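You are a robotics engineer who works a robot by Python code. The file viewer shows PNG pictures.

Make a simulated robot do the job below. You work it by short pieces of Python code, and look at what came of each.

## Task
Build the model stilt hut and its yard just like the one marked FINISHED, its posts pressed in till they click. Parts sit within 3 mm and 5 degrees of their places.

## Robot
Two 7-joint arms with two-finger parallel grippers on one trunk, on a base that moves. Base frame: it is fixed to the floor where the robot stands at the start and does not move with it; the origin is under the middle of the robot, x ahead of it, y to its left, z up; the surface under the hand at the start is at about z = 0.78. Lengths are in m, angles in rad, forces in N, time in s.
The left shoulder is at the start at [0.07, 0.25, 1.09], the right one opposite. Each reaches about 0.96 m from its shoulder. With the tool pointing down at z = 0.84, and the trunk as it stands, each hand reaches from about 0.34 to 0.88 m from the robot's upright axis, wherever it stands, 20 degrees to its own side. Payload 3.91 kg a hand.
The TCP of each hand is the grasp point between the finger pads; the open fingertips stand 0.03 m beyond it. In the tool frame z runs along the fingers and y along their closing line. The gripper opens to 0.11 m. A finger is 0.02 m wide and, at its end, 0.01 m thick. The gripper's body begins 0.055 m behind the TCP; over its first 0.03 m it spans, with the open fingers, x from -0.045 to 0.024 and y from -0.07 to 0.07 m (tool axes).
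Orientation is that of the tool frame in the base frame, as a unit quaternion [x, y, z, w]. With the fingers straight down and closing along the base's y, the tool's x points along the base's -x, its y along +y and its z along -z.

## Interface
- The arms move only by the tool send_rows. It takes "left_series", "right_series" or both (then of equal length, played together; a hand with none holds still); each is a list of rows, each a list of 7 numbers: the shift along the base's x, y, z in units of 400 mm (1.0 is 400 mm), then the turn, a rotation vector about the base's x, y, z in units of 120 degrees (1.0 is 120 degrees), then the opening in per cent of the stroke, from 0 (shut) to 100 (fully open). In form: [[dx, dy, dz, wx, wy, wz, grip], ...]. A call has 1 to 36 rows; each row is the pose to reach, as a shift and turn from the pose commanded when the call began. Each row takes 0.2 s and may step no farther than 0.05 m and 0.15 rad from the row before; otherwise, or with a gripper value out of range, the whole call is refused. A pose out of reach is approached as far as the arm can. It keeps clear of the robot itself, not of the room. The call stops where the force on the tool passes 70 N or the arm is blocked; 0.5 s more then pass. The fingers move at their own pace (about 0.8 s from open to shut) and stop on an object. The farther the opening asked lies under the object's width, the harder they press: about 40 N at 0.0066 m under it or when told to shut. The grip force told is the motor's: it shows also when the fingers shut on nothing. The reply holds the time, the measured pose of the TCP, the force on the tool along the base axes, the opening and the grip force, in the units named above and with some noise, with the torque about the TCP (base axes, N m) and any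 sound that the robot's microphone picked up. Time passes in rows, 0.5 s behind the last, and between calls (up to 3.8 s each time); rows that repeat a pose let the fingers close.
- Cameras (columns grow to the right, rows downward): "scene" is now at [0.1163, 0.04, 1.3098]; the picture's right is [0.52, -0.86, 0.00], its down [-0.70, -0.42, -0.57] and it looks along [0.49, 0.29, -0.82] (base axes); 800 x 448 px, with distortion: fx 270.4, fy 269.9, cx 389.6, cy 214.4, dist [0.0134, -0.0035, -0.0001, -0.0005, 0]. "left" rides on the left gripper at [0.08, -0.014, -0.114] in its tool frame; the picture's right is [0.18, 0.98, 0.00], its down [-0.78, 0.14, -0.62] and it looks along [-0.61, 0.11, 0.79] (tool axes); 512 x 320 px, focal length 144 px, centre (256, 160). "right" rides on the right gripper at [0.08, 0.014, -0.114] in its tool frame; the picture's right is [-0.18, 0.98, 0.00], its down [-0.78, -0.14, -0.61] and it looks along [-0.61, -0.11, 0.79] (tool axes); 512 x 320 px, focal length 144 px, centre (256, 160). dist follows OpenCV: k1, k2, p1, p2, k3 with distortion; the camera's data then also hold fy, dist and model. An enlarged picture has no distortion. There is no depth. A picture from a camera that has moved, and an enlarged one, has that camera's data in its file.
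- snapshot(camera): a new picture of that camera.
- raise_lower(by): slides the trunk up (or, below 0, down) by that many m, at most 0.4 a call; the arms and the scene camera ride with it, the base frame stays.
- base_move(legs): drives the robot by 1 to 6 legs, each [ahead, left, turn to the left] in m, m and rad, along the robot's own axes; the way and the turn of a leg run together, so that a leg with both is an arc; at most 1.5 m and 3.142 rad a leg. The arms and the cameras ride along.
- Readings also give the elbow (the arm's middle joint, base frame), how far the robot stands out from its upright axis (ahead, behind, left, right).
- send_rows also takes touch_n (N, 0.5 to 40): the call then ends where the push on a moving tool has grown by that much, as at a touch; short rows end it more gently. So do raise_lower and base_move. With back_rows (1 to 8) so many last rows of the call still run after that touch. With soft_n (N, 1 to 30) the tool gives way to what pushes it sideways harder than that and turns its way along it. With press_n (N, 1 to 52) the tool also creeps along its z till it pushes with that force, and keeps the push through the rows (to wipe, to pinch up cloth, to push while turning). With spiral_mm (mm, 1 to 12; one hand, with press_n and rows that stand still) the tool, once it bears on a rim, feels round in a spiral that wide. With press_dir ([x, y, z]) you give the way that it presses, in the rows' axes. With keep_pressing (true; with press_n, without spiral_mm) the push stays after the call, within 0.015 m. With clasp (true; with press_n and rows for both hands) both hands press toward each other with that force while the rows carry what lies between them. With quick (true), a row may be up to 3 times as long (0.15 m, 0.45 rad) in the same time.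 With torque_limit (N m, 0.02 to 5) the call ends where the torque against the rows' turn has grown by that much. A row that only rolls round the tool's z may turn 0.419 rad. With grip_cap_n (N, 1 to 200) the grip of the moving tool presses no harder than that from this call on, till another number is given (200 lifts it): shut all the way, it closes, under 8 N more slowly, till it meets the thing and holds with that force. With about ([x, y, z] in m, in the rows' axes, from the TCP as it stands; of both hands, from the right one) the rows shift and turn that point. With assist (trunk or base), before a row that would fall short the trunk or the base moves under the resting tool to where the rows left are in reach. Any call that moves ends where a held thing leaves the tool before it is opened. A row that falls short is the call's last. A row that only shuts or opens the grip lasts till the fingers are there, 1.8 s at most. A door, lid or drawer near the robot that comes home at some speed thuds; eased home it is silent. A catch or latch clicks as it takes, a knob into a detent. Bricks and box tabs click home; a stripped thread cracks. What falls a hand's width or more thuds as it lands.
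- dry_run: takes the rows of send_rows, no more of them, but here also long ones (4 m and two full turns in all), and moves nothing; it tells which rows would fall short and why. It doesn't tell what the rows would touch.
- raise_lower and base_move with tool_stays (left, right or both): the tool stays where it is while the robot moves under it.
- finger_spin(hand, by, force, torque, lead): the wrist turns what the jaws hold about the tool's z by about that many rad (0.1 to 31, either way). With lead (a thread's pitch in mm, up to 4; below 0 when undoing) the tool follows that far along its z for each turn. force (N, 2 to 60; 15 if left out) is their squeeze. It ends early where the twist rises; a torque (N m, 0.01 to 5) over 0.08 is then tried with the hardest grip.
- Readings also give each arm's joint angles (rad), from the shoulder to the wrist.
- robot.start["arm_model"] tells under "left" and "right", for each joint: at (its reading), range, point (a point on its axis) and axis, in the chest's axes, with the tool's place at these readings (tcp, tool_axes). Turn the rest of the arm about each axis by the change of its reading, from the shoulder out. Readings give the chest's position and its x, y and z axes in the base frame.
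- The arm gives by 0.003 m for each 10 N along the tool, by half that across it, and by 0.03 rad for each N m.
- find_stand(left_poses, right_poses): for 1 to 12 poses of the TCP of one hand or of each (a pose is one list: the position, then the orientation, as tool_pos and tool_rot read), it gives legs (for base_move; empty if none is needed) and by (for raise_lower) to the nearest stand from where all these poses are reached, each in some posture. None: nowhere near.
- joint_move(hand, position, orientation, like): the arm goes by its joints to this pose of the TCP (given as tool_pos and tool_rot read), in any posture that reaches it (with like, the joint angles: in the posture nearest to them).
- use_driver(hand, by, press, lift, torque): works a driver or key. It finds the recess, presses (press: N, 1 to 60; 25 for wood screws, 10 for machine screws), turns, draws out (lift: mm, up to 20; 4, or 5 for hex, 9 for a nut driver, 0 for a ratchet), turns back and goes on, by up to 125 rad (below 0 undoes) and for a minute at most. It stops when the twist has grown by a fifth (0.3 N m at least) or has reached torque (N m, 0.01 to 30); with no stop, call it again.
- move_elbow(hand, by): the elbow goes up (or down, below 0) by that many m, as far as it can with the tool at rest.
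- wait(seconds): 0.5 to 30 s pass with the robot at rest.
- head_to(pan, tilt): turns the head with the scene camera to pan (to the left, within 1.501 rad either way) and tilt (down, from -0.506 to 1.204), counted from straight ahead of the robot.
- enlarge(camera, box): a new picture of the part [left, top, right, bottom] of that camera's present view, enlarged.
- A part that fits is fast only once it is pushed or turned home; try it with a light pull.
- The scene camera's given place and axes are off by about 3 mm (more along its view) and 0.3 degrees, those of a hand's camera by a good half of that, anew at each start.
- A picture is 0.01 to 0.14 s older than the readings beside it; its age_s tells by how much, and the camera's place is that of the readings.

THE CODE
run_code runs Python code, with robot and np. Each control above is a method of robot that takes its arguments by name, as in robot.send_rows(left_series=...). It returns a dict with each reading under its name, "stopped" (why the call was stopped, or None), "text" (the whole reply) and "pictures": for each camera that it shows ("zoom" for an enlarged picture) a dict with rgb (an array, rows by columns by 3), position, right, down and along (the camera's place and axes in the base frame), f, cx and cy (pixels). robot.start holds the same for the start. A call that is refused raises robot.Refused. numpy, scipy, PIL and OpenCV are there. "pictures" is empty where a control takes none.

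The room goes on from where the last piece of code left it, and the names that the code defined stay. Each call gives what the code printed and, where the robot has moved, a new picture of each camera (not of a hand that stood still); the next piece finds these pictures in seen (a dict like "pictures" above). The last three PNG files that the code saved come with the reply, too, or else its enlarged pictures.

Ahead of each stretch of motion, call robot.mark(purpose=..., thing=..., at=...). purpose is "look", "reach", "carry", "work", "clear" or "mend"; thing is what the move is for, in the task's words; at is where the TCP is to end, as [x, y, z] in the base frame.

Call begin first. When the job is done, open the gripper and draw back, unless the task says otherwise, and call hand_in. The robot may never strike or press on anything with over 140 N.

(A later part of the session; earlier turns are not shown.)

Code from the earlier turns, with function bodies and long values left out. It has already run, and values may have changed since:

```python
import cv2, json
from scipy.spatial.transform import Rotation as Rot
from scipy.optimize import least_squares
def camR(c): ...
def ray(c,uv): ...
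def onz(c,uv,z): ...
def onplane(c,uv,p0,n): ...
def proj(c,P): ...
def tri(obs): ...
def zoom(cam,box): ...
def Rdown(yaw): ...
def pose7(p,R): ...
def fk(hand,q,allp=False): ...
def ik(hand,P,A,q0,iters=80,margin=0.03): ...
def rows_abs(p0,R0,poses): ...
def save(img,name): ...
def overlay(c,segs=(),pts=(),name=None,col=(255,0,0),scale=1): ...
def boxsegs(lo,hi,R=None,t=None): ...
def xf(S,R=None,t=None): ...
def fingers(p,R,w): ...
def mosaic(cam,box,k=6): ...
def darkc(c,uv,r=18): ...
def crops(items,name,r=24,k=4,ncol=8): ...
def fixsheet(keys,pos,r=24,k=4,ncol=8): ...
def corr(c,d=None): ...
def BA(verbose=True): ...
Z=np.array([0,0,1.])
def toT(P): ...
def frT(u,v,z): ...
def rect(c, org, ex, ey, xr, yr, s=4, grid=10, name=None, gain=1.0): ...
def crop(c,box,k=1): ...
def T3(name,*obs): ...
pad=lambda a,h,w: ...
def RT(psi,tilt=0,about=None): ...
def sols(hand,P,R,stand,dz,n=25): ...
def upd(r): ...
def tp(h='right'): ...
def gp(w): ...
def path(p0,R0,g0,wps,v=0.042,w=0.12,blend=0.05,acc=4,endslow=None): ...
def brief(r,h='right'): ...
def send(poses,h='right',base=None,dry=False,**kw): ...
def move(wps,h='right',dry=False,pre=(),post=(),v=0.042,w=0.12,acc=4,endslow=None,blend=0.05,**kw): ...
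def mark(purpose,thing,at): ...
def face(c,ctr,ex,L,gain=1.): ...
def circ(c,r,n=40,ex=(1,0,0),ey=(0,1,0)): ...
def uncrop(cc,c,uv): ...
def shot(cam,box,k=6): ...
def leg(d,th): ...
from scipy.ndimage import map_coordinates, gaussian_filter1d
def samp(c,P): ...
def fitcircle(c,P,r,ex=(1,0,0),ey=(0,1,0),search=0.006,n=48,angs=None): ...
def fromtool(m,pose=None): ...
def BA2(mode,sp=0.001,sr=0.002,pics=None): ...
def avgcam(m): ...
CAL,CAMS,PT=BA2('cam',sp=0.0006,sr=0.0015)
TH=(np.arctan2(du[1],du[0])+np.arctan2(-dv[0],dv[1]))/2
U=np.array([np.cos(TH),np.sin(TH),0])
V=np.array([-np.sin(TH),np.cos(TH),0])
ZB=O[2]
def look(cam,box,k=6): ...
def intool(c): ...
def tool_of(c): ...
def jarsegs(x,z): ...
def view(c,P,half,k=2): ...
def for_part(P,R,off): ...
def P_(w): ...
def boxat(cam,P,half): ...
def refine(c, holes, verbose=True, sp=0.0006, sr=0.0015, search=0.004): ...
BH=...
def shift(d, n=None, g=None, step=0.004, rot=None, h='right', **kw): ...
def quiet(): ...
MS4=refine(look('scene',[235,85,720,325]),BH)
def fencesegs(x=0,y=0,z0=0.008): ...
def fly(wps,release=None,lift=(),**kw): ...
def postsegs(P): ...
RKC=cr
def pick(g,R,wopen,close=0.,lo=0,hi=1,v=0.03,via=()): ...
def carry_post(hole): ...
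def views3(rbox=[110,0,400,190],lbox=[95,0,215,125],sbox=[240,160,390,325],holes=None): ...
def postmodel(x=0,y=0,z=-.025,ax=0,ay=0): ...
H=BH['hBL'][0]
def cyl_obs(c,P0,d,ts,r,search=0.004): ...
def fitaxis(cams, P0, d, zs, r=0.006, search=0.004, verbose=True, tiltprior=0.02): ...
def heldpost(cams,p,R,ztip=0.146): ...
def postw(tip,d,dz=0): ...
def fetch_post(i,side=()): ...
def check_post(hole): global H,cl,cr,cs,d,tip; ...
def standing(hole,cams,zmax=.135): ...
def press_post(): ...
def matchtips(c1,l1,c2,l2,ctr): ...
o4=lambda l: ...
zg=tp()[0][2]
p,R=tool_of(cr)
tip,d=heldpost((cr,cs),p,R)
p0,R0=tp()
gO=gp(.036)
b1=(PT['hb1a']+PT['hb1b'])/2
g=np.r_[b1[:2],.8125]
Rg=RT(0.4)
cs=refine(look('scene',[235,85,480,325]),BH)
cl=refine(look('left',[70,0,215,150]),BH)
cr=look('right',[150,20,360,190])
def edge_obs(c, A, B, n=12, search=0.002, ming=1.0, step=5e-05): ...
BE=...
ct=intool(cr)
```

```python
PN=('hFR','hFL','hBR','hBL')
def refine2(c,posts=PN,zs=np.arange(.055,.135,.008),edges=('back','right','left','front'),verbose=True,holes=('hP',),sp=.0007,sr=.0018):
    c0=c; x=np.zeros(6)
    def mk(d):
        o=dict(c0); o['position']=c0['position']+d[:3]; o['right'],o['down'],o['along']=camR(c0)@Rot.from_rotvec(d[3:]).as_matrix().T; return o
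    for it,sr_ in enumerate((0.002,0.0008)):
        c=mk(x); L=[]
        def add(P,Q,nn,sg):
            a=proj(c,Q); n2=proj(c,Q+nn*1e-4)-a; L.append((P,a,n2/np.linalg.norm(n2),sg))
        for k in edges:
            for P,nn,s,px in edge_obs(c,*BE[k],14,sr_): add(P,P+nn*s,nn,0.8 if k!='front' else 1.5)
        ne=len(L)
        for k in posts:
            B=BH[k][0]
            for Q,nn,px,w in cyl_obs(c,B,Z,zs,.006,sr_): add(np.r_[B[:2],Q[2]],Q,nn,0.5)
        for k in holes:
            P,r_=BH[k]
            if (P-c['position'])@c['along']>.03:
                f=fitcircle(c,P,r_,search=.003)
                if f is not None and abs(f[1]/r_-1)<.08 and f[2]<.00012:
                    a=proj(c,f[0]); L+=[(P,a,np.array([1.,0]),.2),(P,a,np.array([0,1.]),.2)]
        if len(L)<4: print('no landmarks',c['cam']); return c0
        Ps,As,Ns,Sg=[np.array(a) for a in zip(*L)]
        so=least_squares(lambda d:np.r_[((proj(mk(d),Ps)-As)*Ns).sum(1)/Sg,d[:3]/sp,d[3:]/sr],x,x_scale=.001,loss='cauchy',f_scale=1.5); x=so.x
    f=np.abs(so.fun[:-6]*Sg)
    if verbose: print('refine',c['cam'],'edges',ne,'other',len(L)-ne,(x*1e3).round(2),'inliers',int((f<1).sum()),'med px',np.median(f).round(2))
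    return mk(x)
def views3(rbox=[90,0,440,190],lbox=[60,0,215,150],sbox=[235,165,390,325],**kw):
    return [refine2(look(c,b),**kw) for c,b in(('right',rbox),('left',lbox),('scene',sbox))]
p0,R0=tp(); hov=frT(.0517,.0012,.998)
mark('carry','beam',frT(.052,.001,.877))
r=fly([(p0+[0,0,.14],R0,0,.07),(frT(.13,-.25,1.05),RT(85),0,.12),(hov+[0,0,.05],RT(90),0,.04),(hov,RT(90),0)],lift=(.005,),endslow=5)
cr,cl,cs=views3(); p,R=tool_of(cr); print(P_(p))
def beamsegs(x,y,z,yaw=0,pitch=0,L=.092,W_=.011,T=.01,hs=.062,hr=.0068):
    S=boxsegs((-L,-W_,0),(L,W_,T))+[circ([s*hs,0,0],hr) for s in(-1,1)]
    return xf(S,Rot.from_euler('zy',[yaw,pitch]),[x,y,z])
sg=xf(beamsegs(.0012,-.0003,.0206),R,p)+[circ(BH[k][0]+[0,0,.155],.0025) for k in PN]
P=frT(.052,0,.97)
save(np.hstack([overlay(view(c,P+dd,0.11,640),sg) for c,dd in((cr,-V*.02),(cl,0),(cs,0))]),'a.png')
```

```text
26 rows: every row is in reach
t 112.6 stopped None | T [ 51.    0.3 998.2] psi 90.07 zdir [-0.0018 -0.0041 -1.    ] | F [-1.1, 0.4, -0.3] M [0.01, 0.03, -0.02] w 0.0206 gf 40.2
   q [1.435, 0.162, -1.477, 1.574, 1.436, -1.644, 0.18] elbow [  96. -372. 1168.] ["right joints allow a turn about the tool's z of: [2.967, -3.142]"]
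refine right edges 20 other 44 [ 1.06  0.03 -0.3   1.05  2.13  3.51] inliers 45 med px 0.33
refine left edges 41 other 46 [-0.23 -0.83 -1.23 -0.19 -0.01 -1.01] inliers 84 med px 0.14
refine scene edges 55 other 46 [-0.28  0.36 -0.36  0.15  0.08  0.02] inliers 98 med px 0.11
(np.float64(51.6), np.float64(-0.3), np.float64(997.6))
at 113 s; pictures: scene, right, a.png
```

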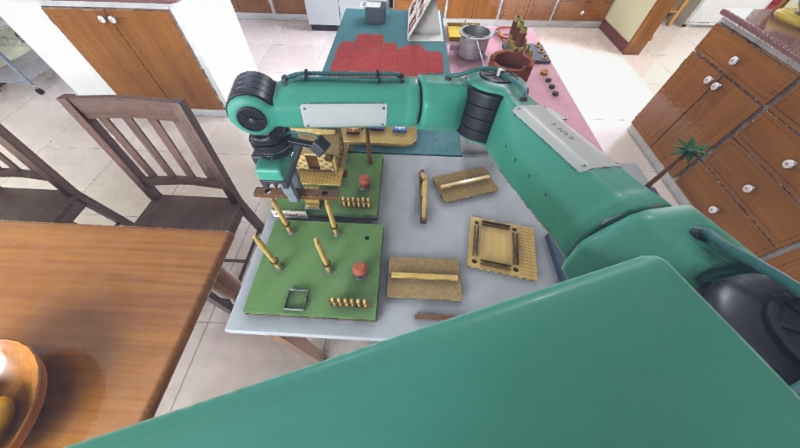

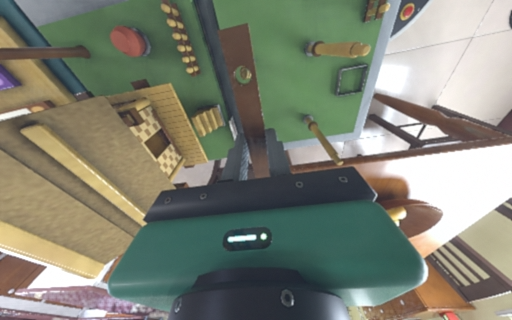

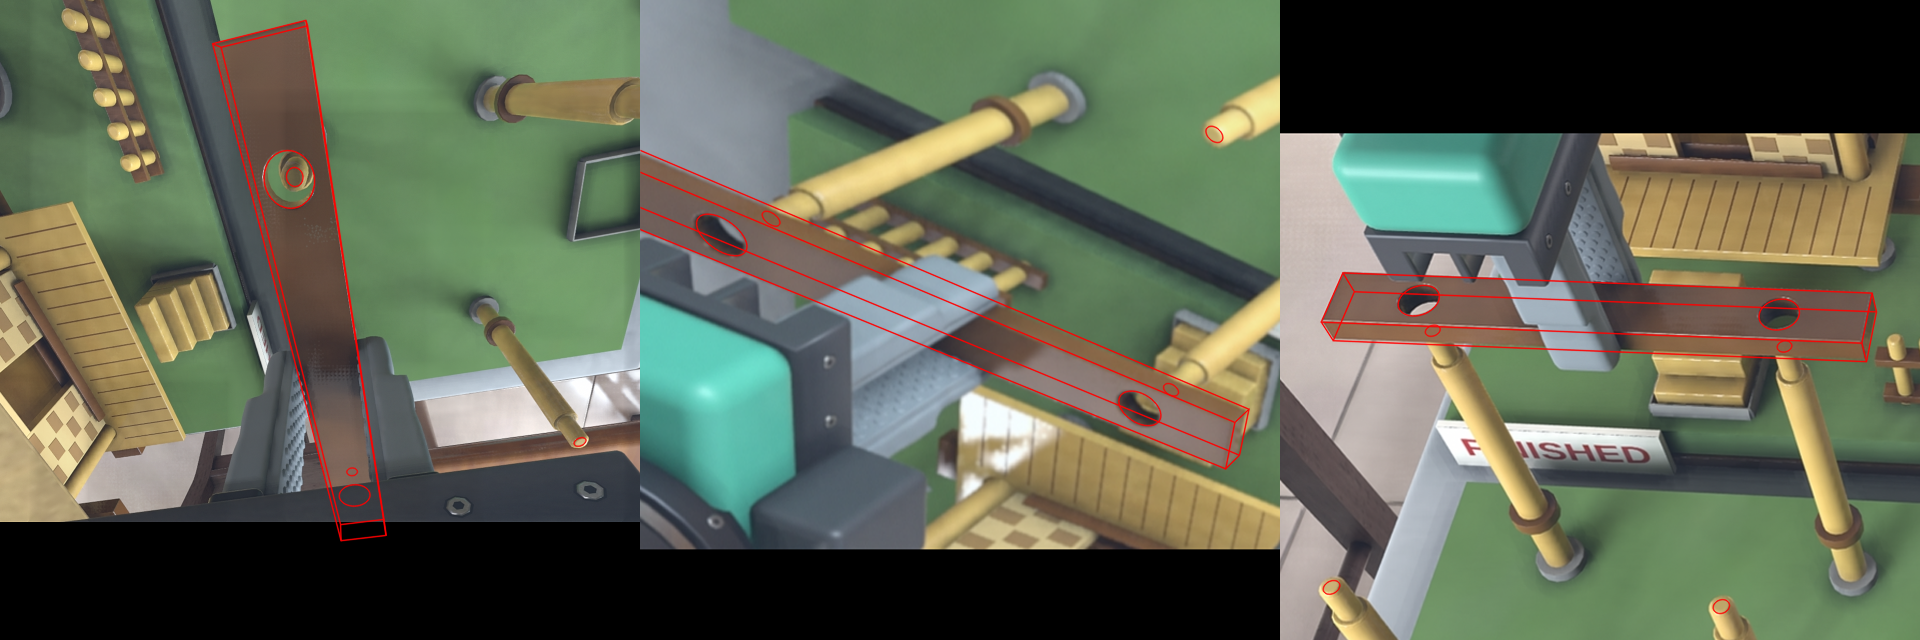

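```python
def rimfit(c,P,r,ex=(1,0,0),ey=(0,1,0),wd=0.0012):
    # circle of known radius: the place where the sum of edge strength along it is greatest
    ex=np.array(ex,float);ey=np.array(ey,float); s=0.00008; g=np.arange(-wd-r-.0008,wd+r+.0008,s); X,Y=np.meshgrid(g,g)
    im,ok=samp(c,np.array(P)+X[...,None]*ex+Y[...,None]*ey)
    if not ok.all(): return None
    im=cv2.GaussianBlur(im.astype(np.float32),(0,0),1.5); gx=cv2.Sobel(im,cv2.CV_32F,1,0); gy=cv2.Sobel(im,cv2.CV_32F,0,1)
    th=np.linspace(0,2*np.pi,90,endpoint=False); o=np.arange(-wd,wd,s); best=np.zeros((len(o),len(o)),np.float32)
    for t in th:
        G=np.sqrt(np.linalg.norm(gx*np.cos(t)+gy*np.sin(t),axis=2)).astype(np.float32)
        mx,my=np.meshgrid((o+r*np.cos(t)-g[0])/s,(o+r*np.sin(t)-g[0])/s); best+=cv2.remap(G,mx.astype(np.float32),my.astype(np.float32),cv2.INTER_LINEAR)
    iy,ix=np.unravel_index(best.argmax(),best.shape); return np.array(P)+o[ix]*ex+o[iy]*ey
def holes3(cams,Ps,r,vis=None,name='a.png',half=.014):
    out=[];T_=[]
    for i,P in enumerate(Ps):
        ob=[];row=[]
        for j,c in enumerate(cams):
            f=rimfit(c,P,r,wd=.0018) if vis is None or j in vis[i] else None
            if f is not None: ob.append((c,proj(c,f)))
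            row.append(overlay(view(c,P,half,260),[circ(f,r)] if f is not None else []))
        T_.append(np.hstack(row))
        if len(ob)>1: Q,e=tri(ob)
        elif ob: Q,e=onz(*ob[0],P[2]),'one view'
        else: Q,e=P,'unseen'
        out.append(Q); print('hole',(toT(Q)*1e3).round(2),e,'model',(toT(P)*1e3).round(2))
    save(np.vstack(T_) if len(T_)>2 else np.hstack(T_),name); return out
hs=holes3((cr,cl,cs),[p+R.apply([.0012+s*.062,-.0003,.0206]) for s in(1,-1)],.0068,vis=[(0,1,2),(1,2)])
```

```text
hole [ 52.05 -63.63 977.91] [0.1, 0.1, 0.1] model [ 52.12 -63.51 977.18]
hole [ 51.34  60.32 977.57] [0.1, 0.1] model [ 51.46  60.48 976.91]
at 113 s; pictures: a.png
```

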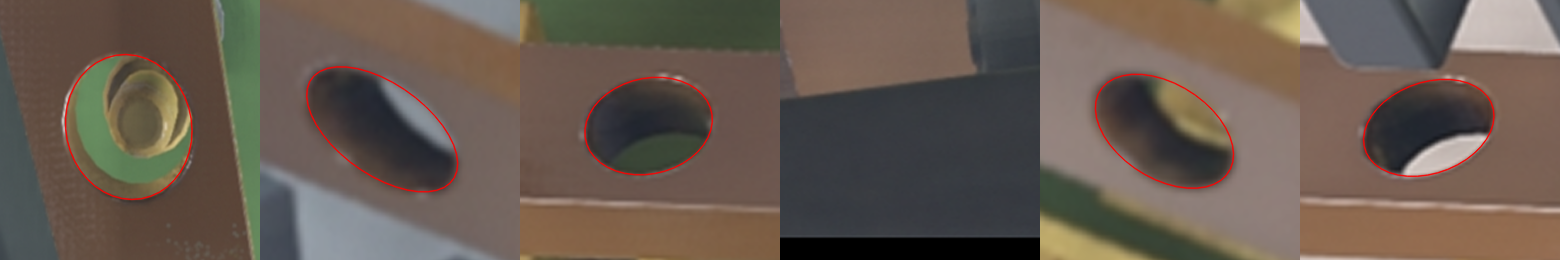

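```python
def planarfix(hs,ts,p):
    # shift (u,v) and yaw that bring points hs onto ts, for a turn about the TCP p
    a=np.array([toT(h)[:2] for h in hs]); b=np.array(ts,float); ac,bc=a-a.mean(0),b-b.mean(0)
    yaw=np.arctan2((ac[:,0]*bc[:,1]-ac[:,1]*bc[:,0]).sum(),(ac*bc).sum()); q=toT(p)[:2]; m=a.mean(0)-q
    e=b.mean(0)-(q+np.array([[np.cos(yaw),-np.sin(yaw)],[np.sin(yaw),np.cos(yaw)]])@m); print('fix mm',(e*1e3).round(2),'yaw mrad',round(yaw*1e3,1)); return e,yaw
e,yaw=planarfix(hs,[(.052,-.062),(.052,.062)],p)
r=shift([[e[0],e[1],-.005],[e[0],e[1],-.125]],step=0.005,rot=[0,0,yaw],touch_n=7)
cr,cl,cs=views3(); p,R=tool_of(cr); print(P_(p))
P=frT(.052,0,.87)
save(np.hstack([view(c,P+dd,0.11,640)['rgb'] for c,dd in((cr,-V*.02),(cl,0),(cs,0))]),'a.png')
```

```text
fix mm [0.31 1.65] yaw mrad -5.8
t 118.6 stopped stopped in row 26 (right hand): the force on the tool changed by as much as was asked; the commanded pose now lies on the row's line, as far along as the tool got | T [ 51.7   1.5 877.4] psi 89.66 zdir [-0.0003 -0.0028 -1.    ] | F [0.8, 1.2, 0.5] M [0.03, -0.06, 0.0] w 0.0206 gf 39.9
   q [1.302, 0.148, -1.593, 1.503, 1.307, -1.492, 0.154] elbow [  83. -366. 1103.] ["right joints allow a turn about the tool's z of: [3.142, -3.142]", "stopped in row 26 (right hand): the force on the tool changed by as much as was asked; the commanded pose now lies on the row's line, as far along as the tool got"]
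refine right edges 16 other 20 [ 0.24 -0.36  0.32 -0.9  -0.15 -1.35] inliers 28 med px 0.24
refine left edges 34 other 46 [-0.12 -0.82 -1.27 -0.58  0.07  0.88] inliers 74 med px 0.24
refine scene edges 49 other 45 [-0.23  0.35 -0.53  0.17 -0.04  0.21] inliers 88 med px 0.17
(np.float64(51.8), np.float64(1.9), np.float64(877.1))
at 119 s; pictures: scene, right, a.png
```

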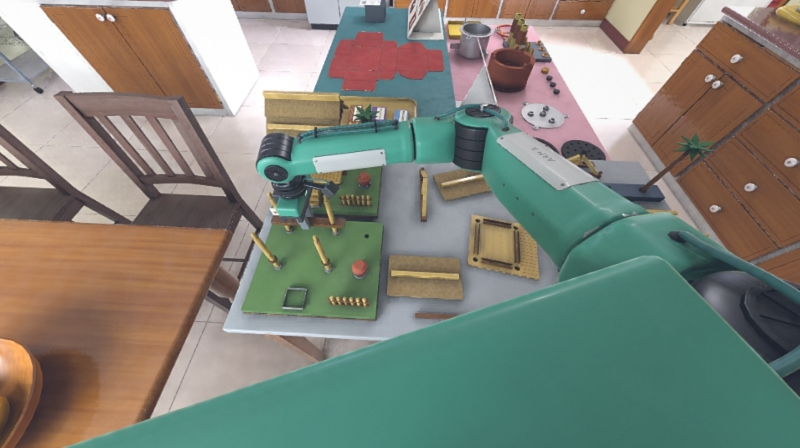

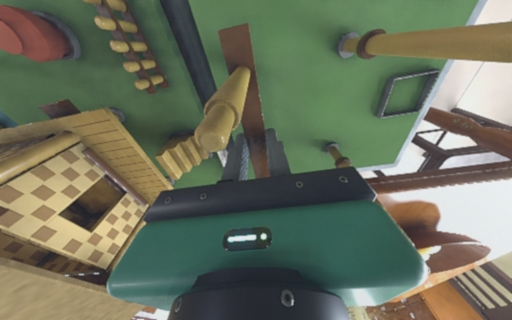

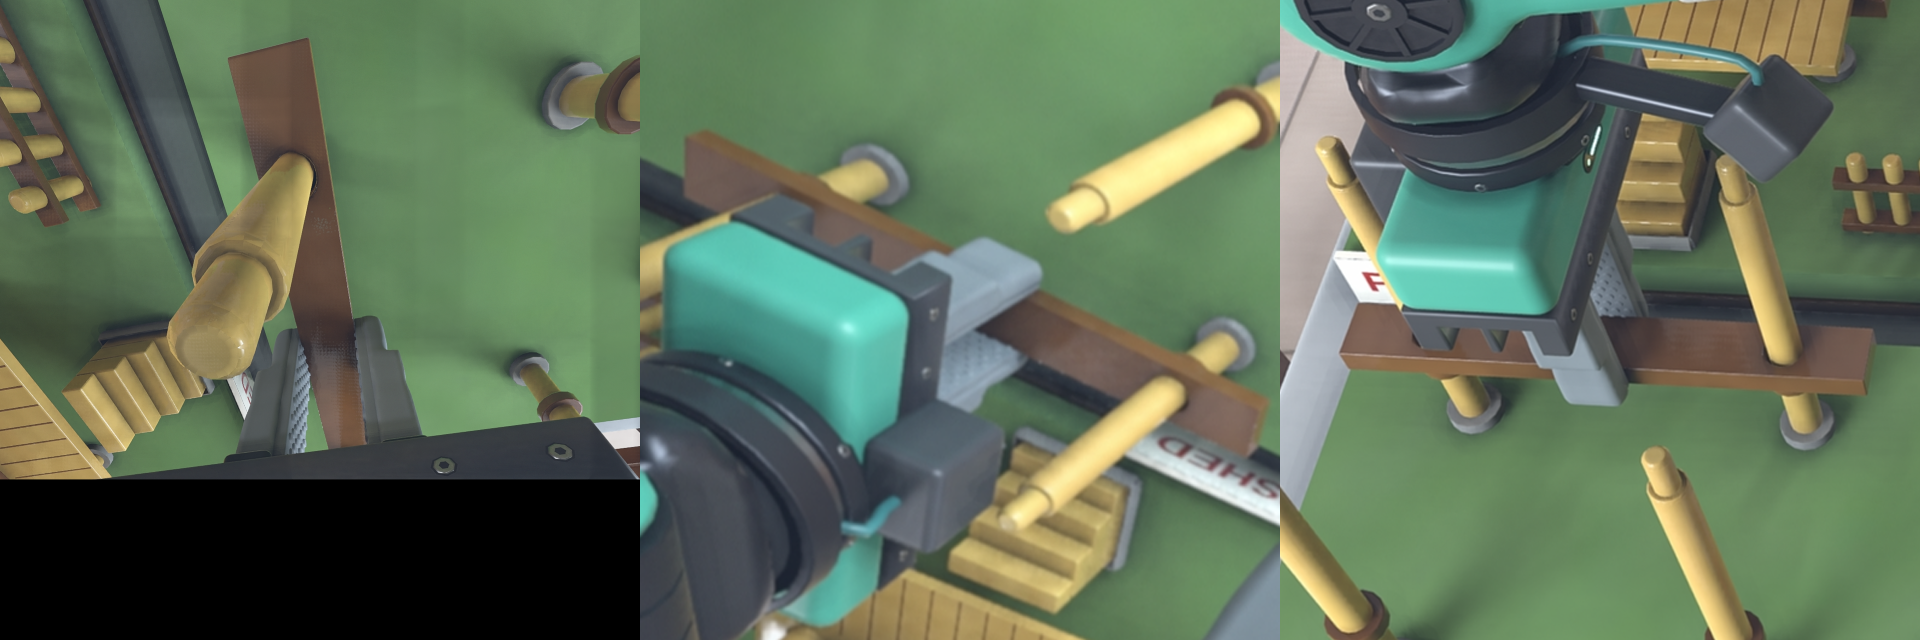

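```python
B2=[onz(RKC,np.array(uv)/0.9,.7895) for uv in[(769,25),(946,481)]]; T2=[onz(RKC,np.array(uv)/0.9,.7895) for uv in[(950,55),(1066,441)]]
print([P_(x) for x in B2+T2])
B2=holes3((RKC,MS4,CAMS['S0']),B2,.0068,vis=[(0,),(0,1,2)],name='a.png'); T2=holes3((RKC,MS4,CAMS['S0']),T2,.0048,vis=[(0,),(0,2)],name='b.png')
def trusssegs(pitch=40.,top=.072):
    # origin: middle of the tie's top face, x along the tie
    S=boxsegs((-.1,-.009,-.009),(.1,.009,0))+[circ([s*.052,0,0],.0048) for s in(-1,1)]+boxsegs((-.0055,-.005,0),(.0055,.005,.060))
    t=np.tan(np.radians(pitch))
    for s in(-1,1):
        for y in(-.005,.005): S.append(np.array([[s*.0065,y,top],[s*(.0065+top/t),y,0]]))
        S.append(np.array([[s*.0065,-.005,top],[s*.0065,.005,top]]))
    return S
def pose2(a,b):
    e=b-a; return Rot.from_euler('z',np.arctan2(e[1],e[0])),(a+b)/2
R1t,p1t=pose2(PT['ht1a'],PT['ht1b']); R2t,p2t=pose2(*T2)
save(np.vstack([np.hstack([overlay(view(c,p1t+[0,0,.04],.11,600),xf(trusssegs(),R1t,p1t)) for c in(CAMS['S0'],CAMS['R3'],MS4)]),np.hstack([overlay(view(c,p2t+[0,0,.04],.11,600),xf(trusssegs(),R2t,p2t)) for c in(CAMS['S0'],RKC,MS4)])]),'c.png')
```

```text
[(np.float64(371.2), np.float64(-830.1), np.float64(789.5)), (np.float64(372.5), np.float64(-706.7), np.float64(789.5)), (np.float64(322.2), np.float64(-815.0), np.float64(789.5)), (np.float64(322.1), np.float64(-711.7), np.float64(789.5))]
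hole [ 371.22 -830.11  789.5 ] unseen model [ 371.22 -830.11  789.5 ]
hole [ 372.42 -706.35  789.66] [0.3, 0.3, 0.4] model [ 372.49 -706.68  789.5 ]
hole [ 323.   -815.06  789.5 ] one view model [ 322.15 -815.02  789.5 ]
hole [ 323.07 -711.21  790.27] [0.1, 0.1] model [ 322.14 -711.72  789.5 ]
at 119 s; pictures: a.png, b.png, c.png
```

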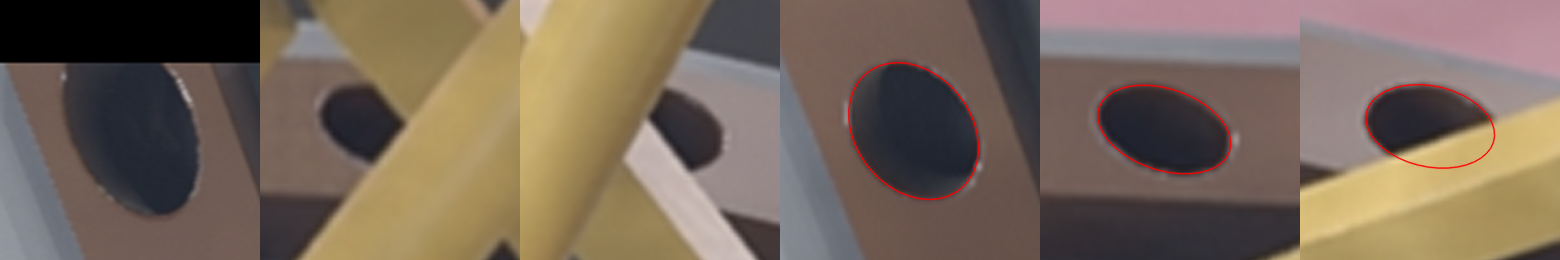

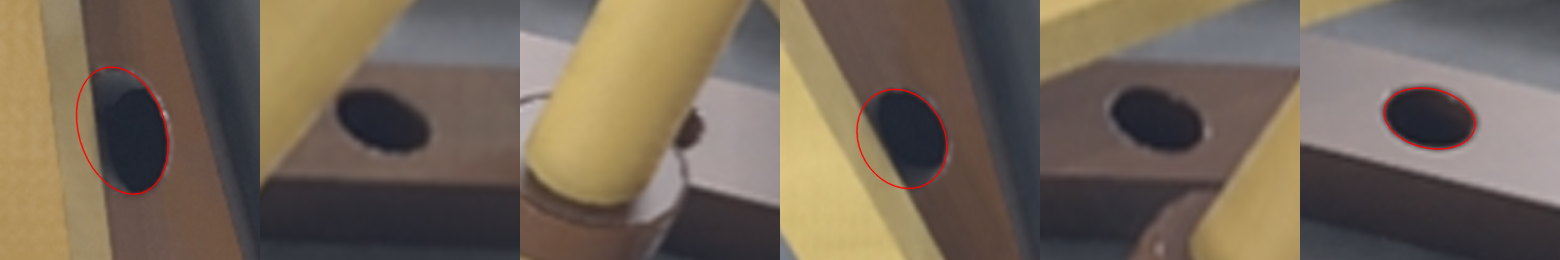

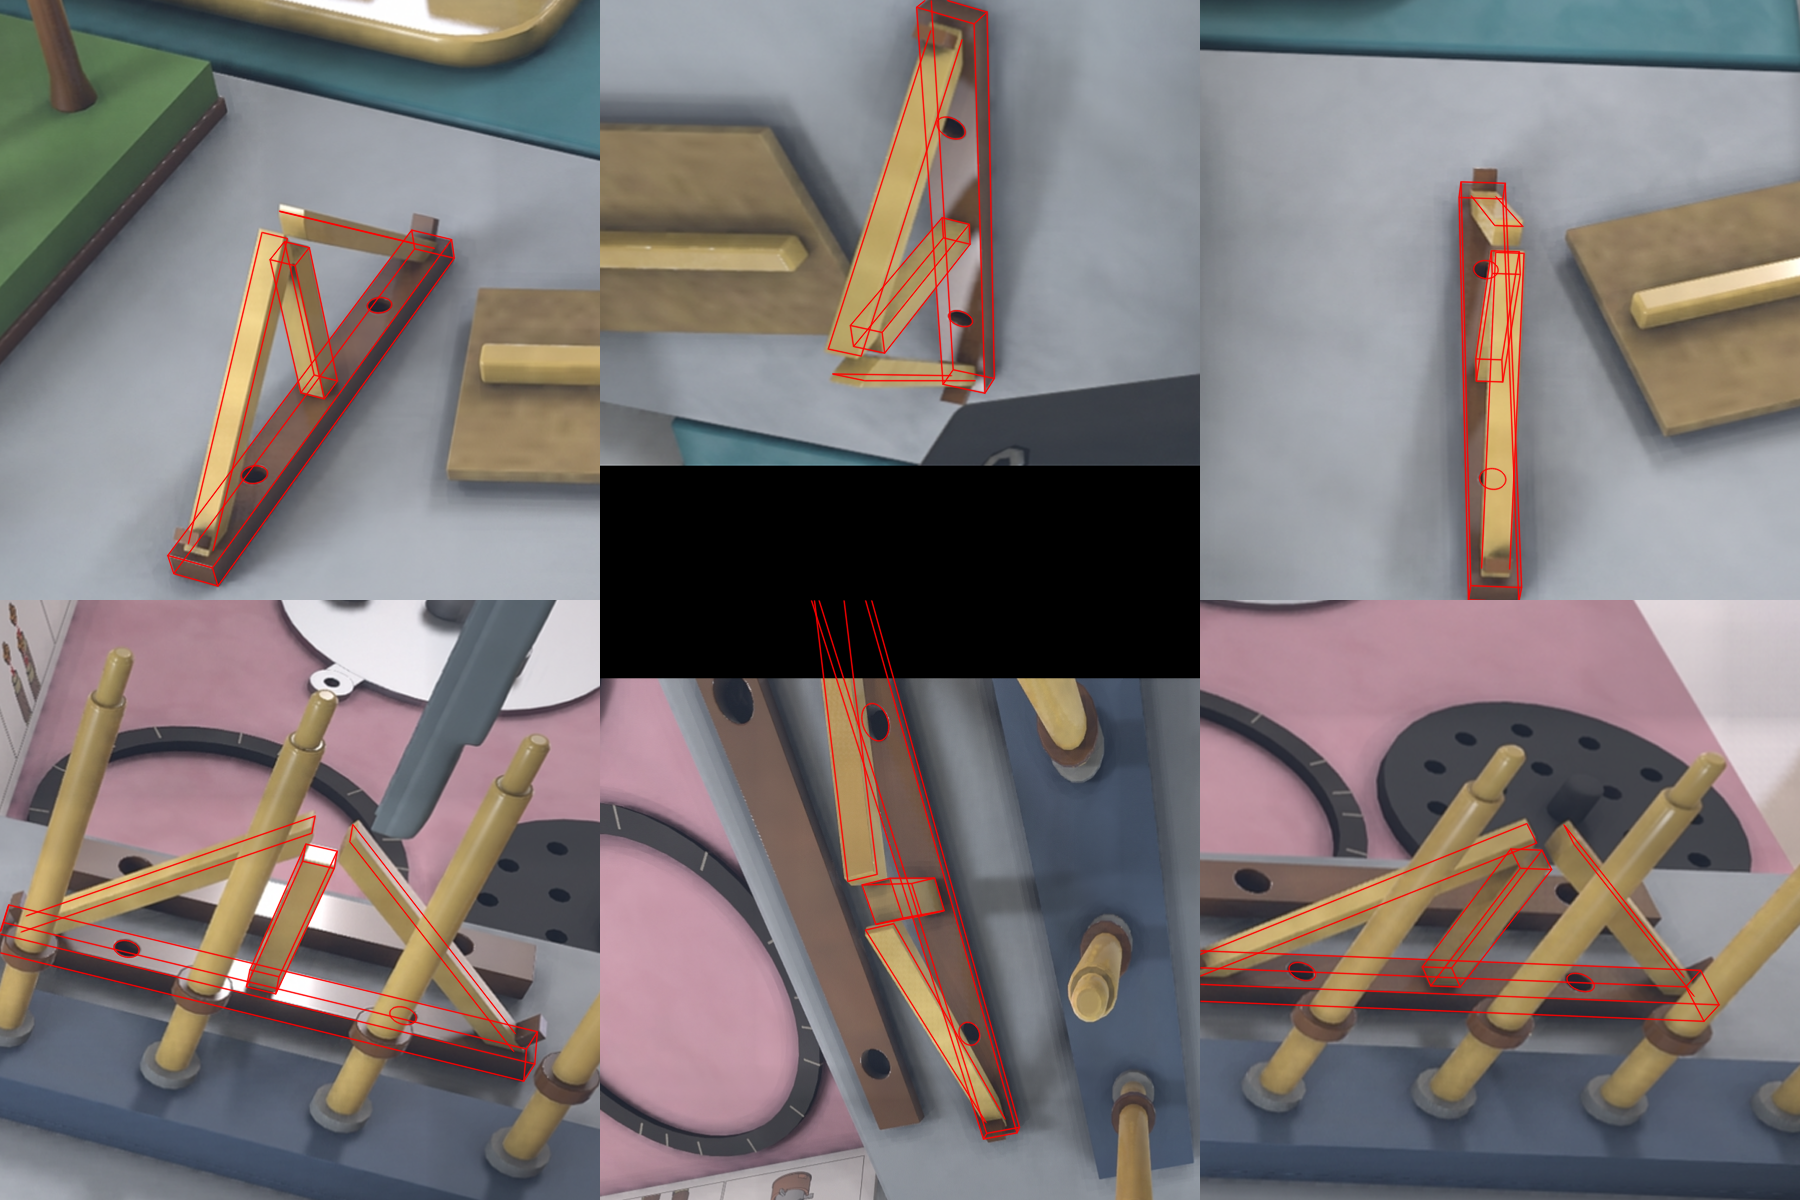

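```python
p0,R0=tp(); gO=gp(.034); g2=frT(.3718,-.7683,.8135); Rg=RT(89.45)
mark('reach','beam',g2)
r=fly([(p0+[0,0,.17],R0,gO,.045),(g2+[0,0,.13]-U*.01,Rg,gO,.07),(g2+[0,0,.022],Rg,gO)],release=.034,endslow=5)
cr=look('right',[130,0,420,195]); print(P_(tool_of(cr)[0]))
overlay(cr,xf(trusssegs(top=.073),R2t,p2t)+[circ(x,.0068) for x in B2],name='a.png',scale=.9)
cs=look('scene',[520,120,650,200]); save(cs['rgb'],'b.png')
```

```text
30 rows: every row is in reach
t 126.0 stopped None | T [ 373.3 -767.8  835.4] psi 89.66 zdir [-0.0003 -0.0028 -1.    ] | F [-0.4, -1.1, -0.5] M [0.0, -0.02, 0.01] w 0.0335 gf 0.1
   q [1.168, 1.031, -1.417, 0.579, 1.623, -1.292, -1.688] elbow [  20. -705. 1128.] ["right joints allow a turn about the tool's z of: [4.712, -1.222]"]
(np.float64(372.3), np.float64(-767.4), np.float64(834.7))
at 126 s; pictures: scene, right, a.png, b.png
```

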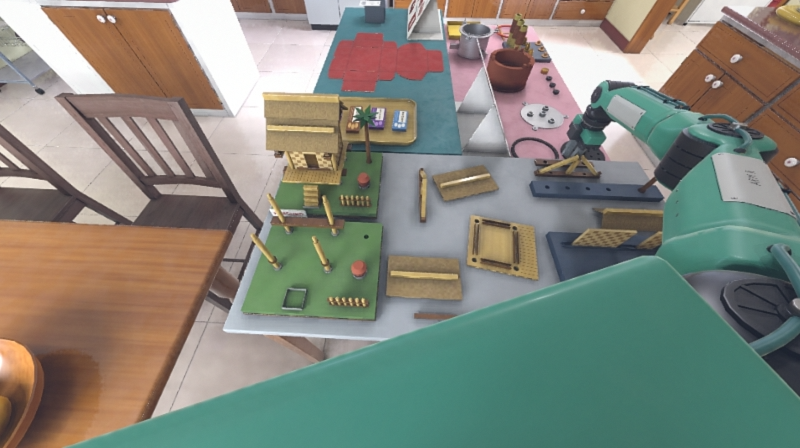

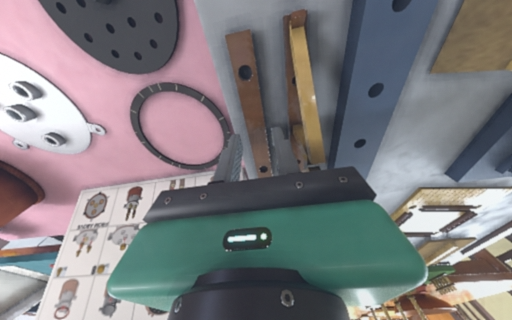

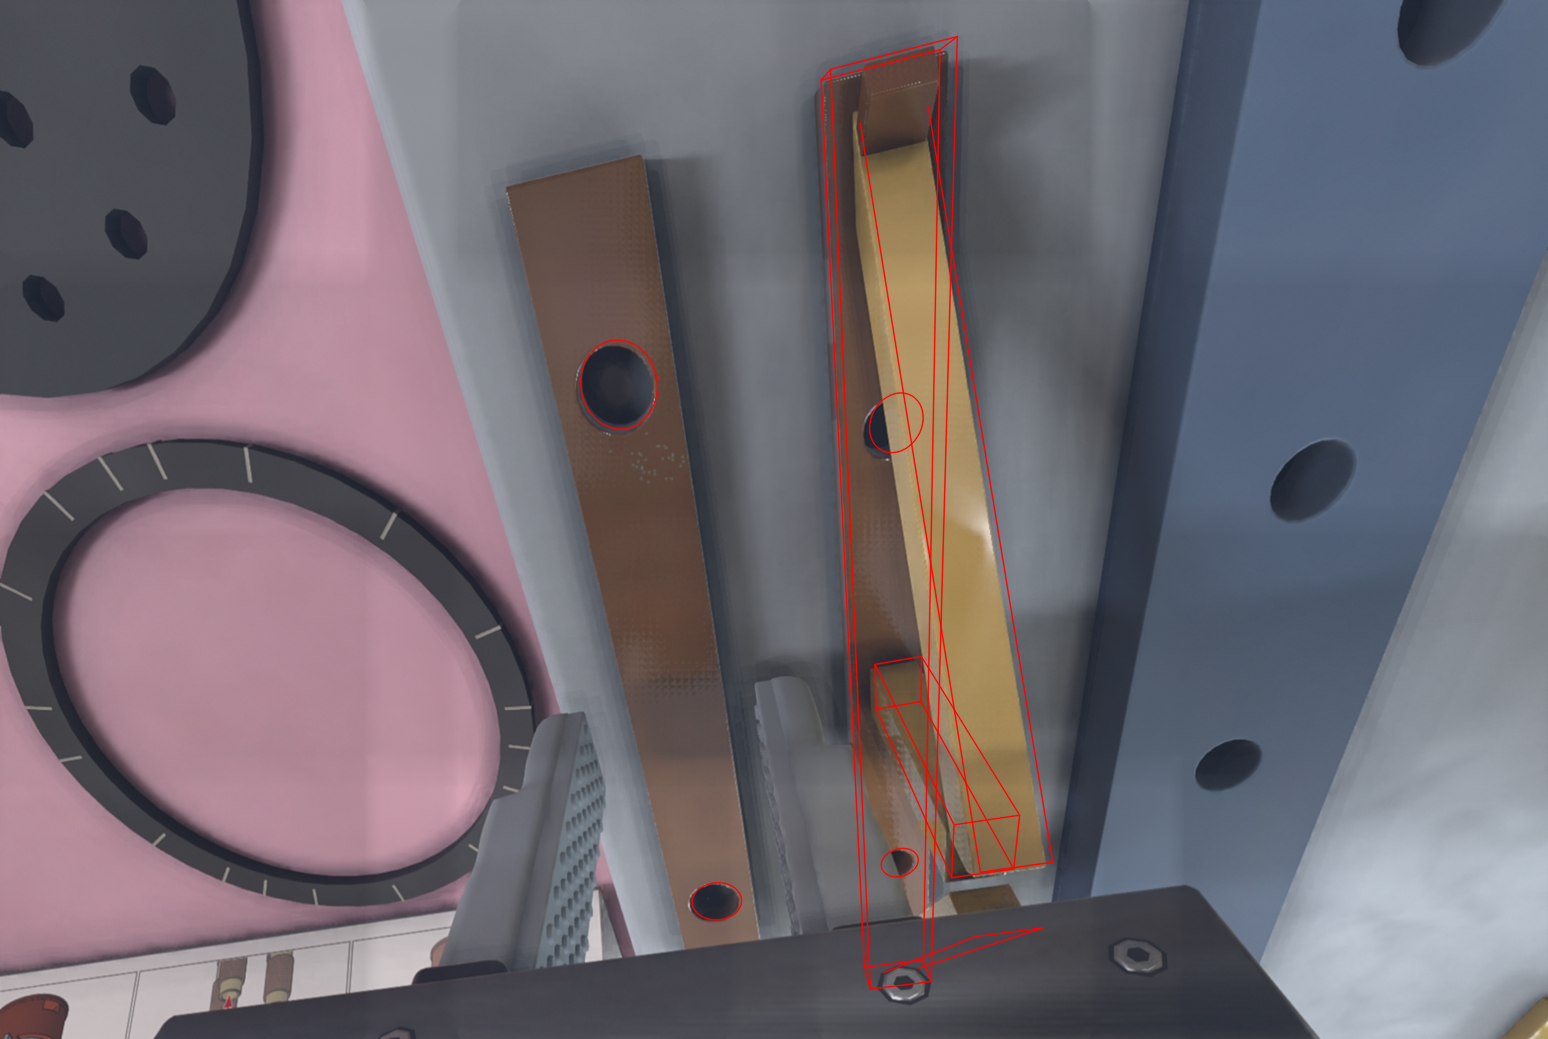

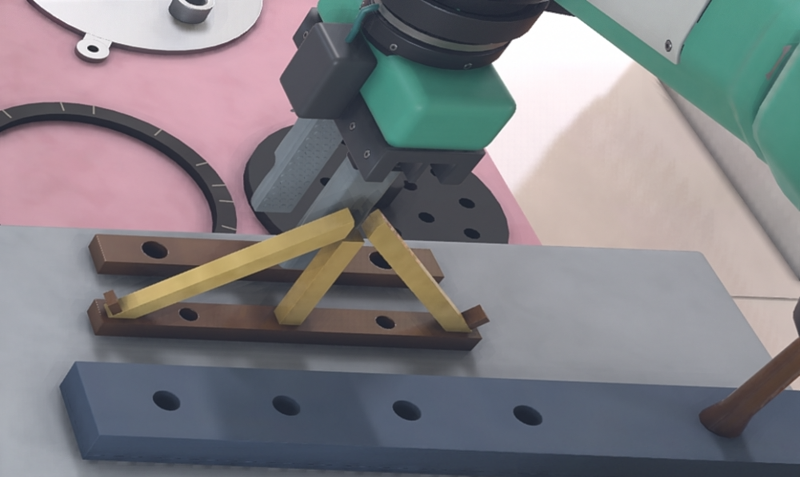

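```python
r=shift([0,0,-.0222],step=.005,touch_n=4)
if r['stopped'] is None:
    p0,R0=tp(); r=send([(p0,R0,0)])
    assert .019<r['right_width']<.023
    ct=intool(look('right',[200,40,300,120])); zt=tp()[0][2]-.7895
    hh=rimfit(ct,[.062,0,zt],.0068,wd=.003); print(hh)
    p0,R0=tp(); xb=hh[0]-.062; hov=frT(-.052+hh[1],xb,.968+.010+zt)
    mark('carry','beam',frT(-.052,0,.857+zt))
    r=fly([(p0+[0,0,.16],R0,0,.05),(frT(.05,-.33,1.05),RT(90),0,.14),(hov+[0,0,.05],RT(90),0,.04),(hov,RT(90),0)],lift=(.005,),endslow=5)
    cr,cl,cs=views3(zs=np.arange(.07,.135,.006)); p,R=tool_of(cr); print(P_(p))
    hs=holes3((cr,cl,cs),[p+R.apply([xb+s*.062,hh[1],zt-.0005]) for s in(1,-1)],.0068,vis=[(0,1,2),(1,2)])
```

```text
t 127.4 stopped None | T [ 372.9 -768.   812.5] psi 89.66 zdir [-0.0015 -0.0013 -1.    ] | F [0.9, 0.2, 0.1] M [0.0, 0.01, 0.0] w 0.0335 gf 0.0
   q [1.133, 0.988, -1.401, 0.508, 1.632, -1.265, -1.724] elbow [  23. -693. 1115.] ["right joints allow a turn about the tool's z of: [4.712, -1.222]"]
t 128.0 stopped None | T [ 372.  -768.5  812.2] psi 89.66 zdir [-0.0044 -0.001  -1.    ] | F [-0.1, -0.1, 0.4] M [0.06, 0.02, 0.01] w 0.0206 gf 39.7
   q [1.134, 0.984, -1.401, 0.499, 1.632, -1.267, -1.73] elbow [  28. -690. 1114.] ["right joints allow a turn about the tool's z of: [4.712, -1.222]"]
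[0.0618 0.0001 0.0227]
30 rows: every row is in reach
t 135.0 stopped None | T [ -52.    -0.5 1000.8] psi 90.23 zdir [ 0.0018  0.0041 -1.    ] | F [0.0, -0.6, -1.0] M [-0.04, 0.0, 0.02] w 0.0206 gf 39.5
   q [1.459, 0.098, -1.517, 1.782, 1.464, -1.632, 0.454] elbow [  90. -344. 1173.] ["right joints allow a turn about the tool's z of: [2.618, -3.316]"]
refine right edges 30 other 46 [ 1.05 -0.39  1.27 -0.94  2.93 -0.67] inliers 56 med px 0.21
refine left edges 33 other 44 [ 0.07 -0.35 -1.05 -0.36  1.    0.54] inliers 70 med px 0.2
refine scene edges 44 other 46 [-0.11  0.45 -0.31  0.03  0.31  0.4 ] inliers 77 med px 0.12
(np.float64(-51.2), np.float64(-0.5), np.float64(1001.5))
hole [-51.36 -62.5  977.97] [0.6, 0.7, 0.3] model [-51.16 -62.27 979.14]
hole [-51.47  61.94 978.55] [0.0, 0.0] model [-51.43  61.72 979.55]
at 135 s; pictures: scene, right, a.png
```

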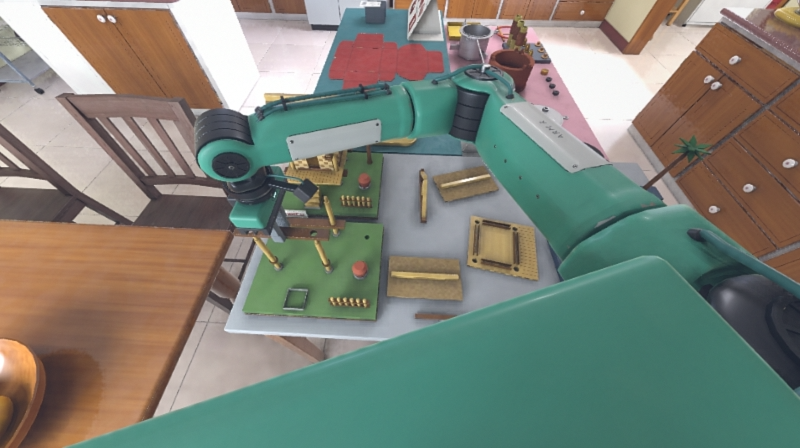

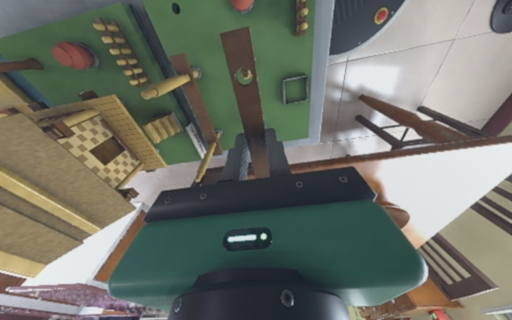

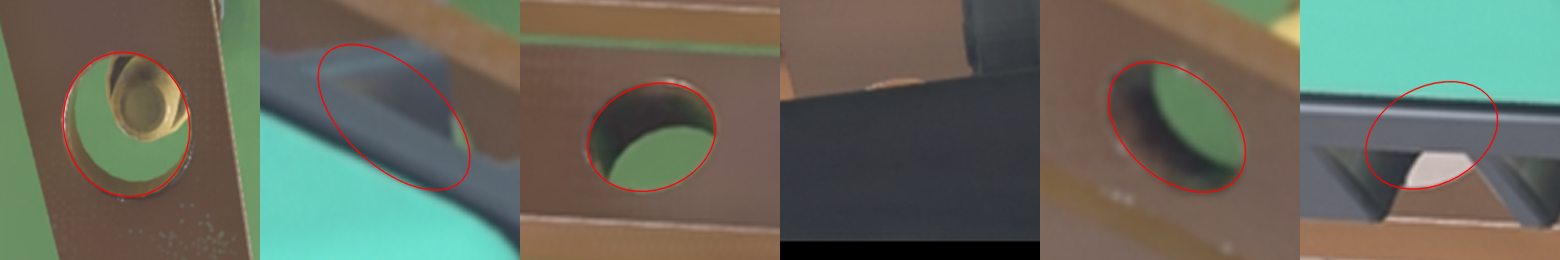

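```python
hs=holes3((cr,cl,cs),[p+R.apply([xb+s*.062,hh[1],zt]) for s in(1,-1)],.0068,vis=[(0,2),(1,)])
e,yaw=planarfix(hs,[(-.052,-.062),(-.052,.062)],p)
r=shift([[e[0],e[1],-.005],[e[0],e[1],-.125]],step=0.005,rot=[0,0,yaw],touch_n=7)
cr,cl,cs=views3(zs=np.arange(.07,.135,.006)); p,R=tool_of(cr); print(P_(p))
P=frT(-.052,0,.87)
save(np.hstack([view(c,P+dd,0.11,640)['rgb'] for c,dd in((cr,-V*.02),(cl,0),(cs,0))]),'a.png')
DH=np.array([PT['hd%d'%i] for i in range(4)]); dcen=DH.mean(0); ey=((DH[0]+DH[1])-(DH[2]+DH[3])); ex=((DH[0]+DH[3])-(DH[1]+DH[2]))
dyaw=(np.arctan2(ex[1],ex[0])+np.arctan2(ey[1],ey[0])+np.pi/2)/2; Rd=Rot.from_euler('z',dyaw); print(P_(dcen),np.degrees(dyaw-TH))
# deck frame: x from porch to back, origin in the middle of the holes, top face
ax=Rd.apply([1,0,0]); ay=Rd.apply([0,1,0])
save(np.hstack([rect(c,dcen-ax*.052,ax,ay,(-20,20),(-60,60),s=7,grid=5) for c in(CAMS['R1'],CAMS['R2'],CAMS['S0'],MS4)]+[rect(c,dcen-ax*.052-ay*.049,ax,Z,(-20,20),(-40,80),s=7,grid=5) for c in(CAMS['S0'],MS4)]),'b.png')
```

```text
hole [-50.92 -62.13 977.36] [0.1, 0.1] model [-51.17 -62.27 978.64]
hole [-51.72  62.15 979.05] one view model [-51.43  61.73 979.05]
fix mm [-0.68 -0.01] yaw mrad -6.4
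t 141.0 stopped stopped in row 26 (right hand): the force on the tool changed by as much as was asked; the commanded pose now lies on the row's line, as far along as the tool got | T [-52.1   1.  880.6] psi 89.75 zdir [ 0.  0. -1.] | F [0.7, 0.2, 0.4] M [-0.01, -0.03, 0.07] w 0.0206 gf 40.0
   q [1.314, 0.093, -1.669, 1.716, 1.295, -1.489, 0.431] elbow [  82. -347. 1109.] ["right joints allow a turn about the tool's z of: [2.793, -3.491]", "stopped in row 26 (right hand): the force on the tool changed by as much as was asked; the commanded pose now lies on the row's line, as far along as the tool got"]
refine right edges 11 other 14 [ 0.69 -0.36  0.18  0.15  1.15  0.49] inliers 25 med px 0.07
refine left edges 33 other 44 [ 0.63 -3.86 -3.8   1.53 -3.46  5.03] inliers 51 med px 0.43
refine scene edges 42 other 46 [-0.1   0.3  -0.44 -0.11  0.18  0.69] inliers 71 med px 0.2
(np.float64(-52.6), np.float64(0.1), np.float64(879.8))
(np.float64(54.6), np.float64(-491.4), np.float64(785.6)) 79.8442144279528
at 141 s; pictures: scene, right, a.png, b.png
```

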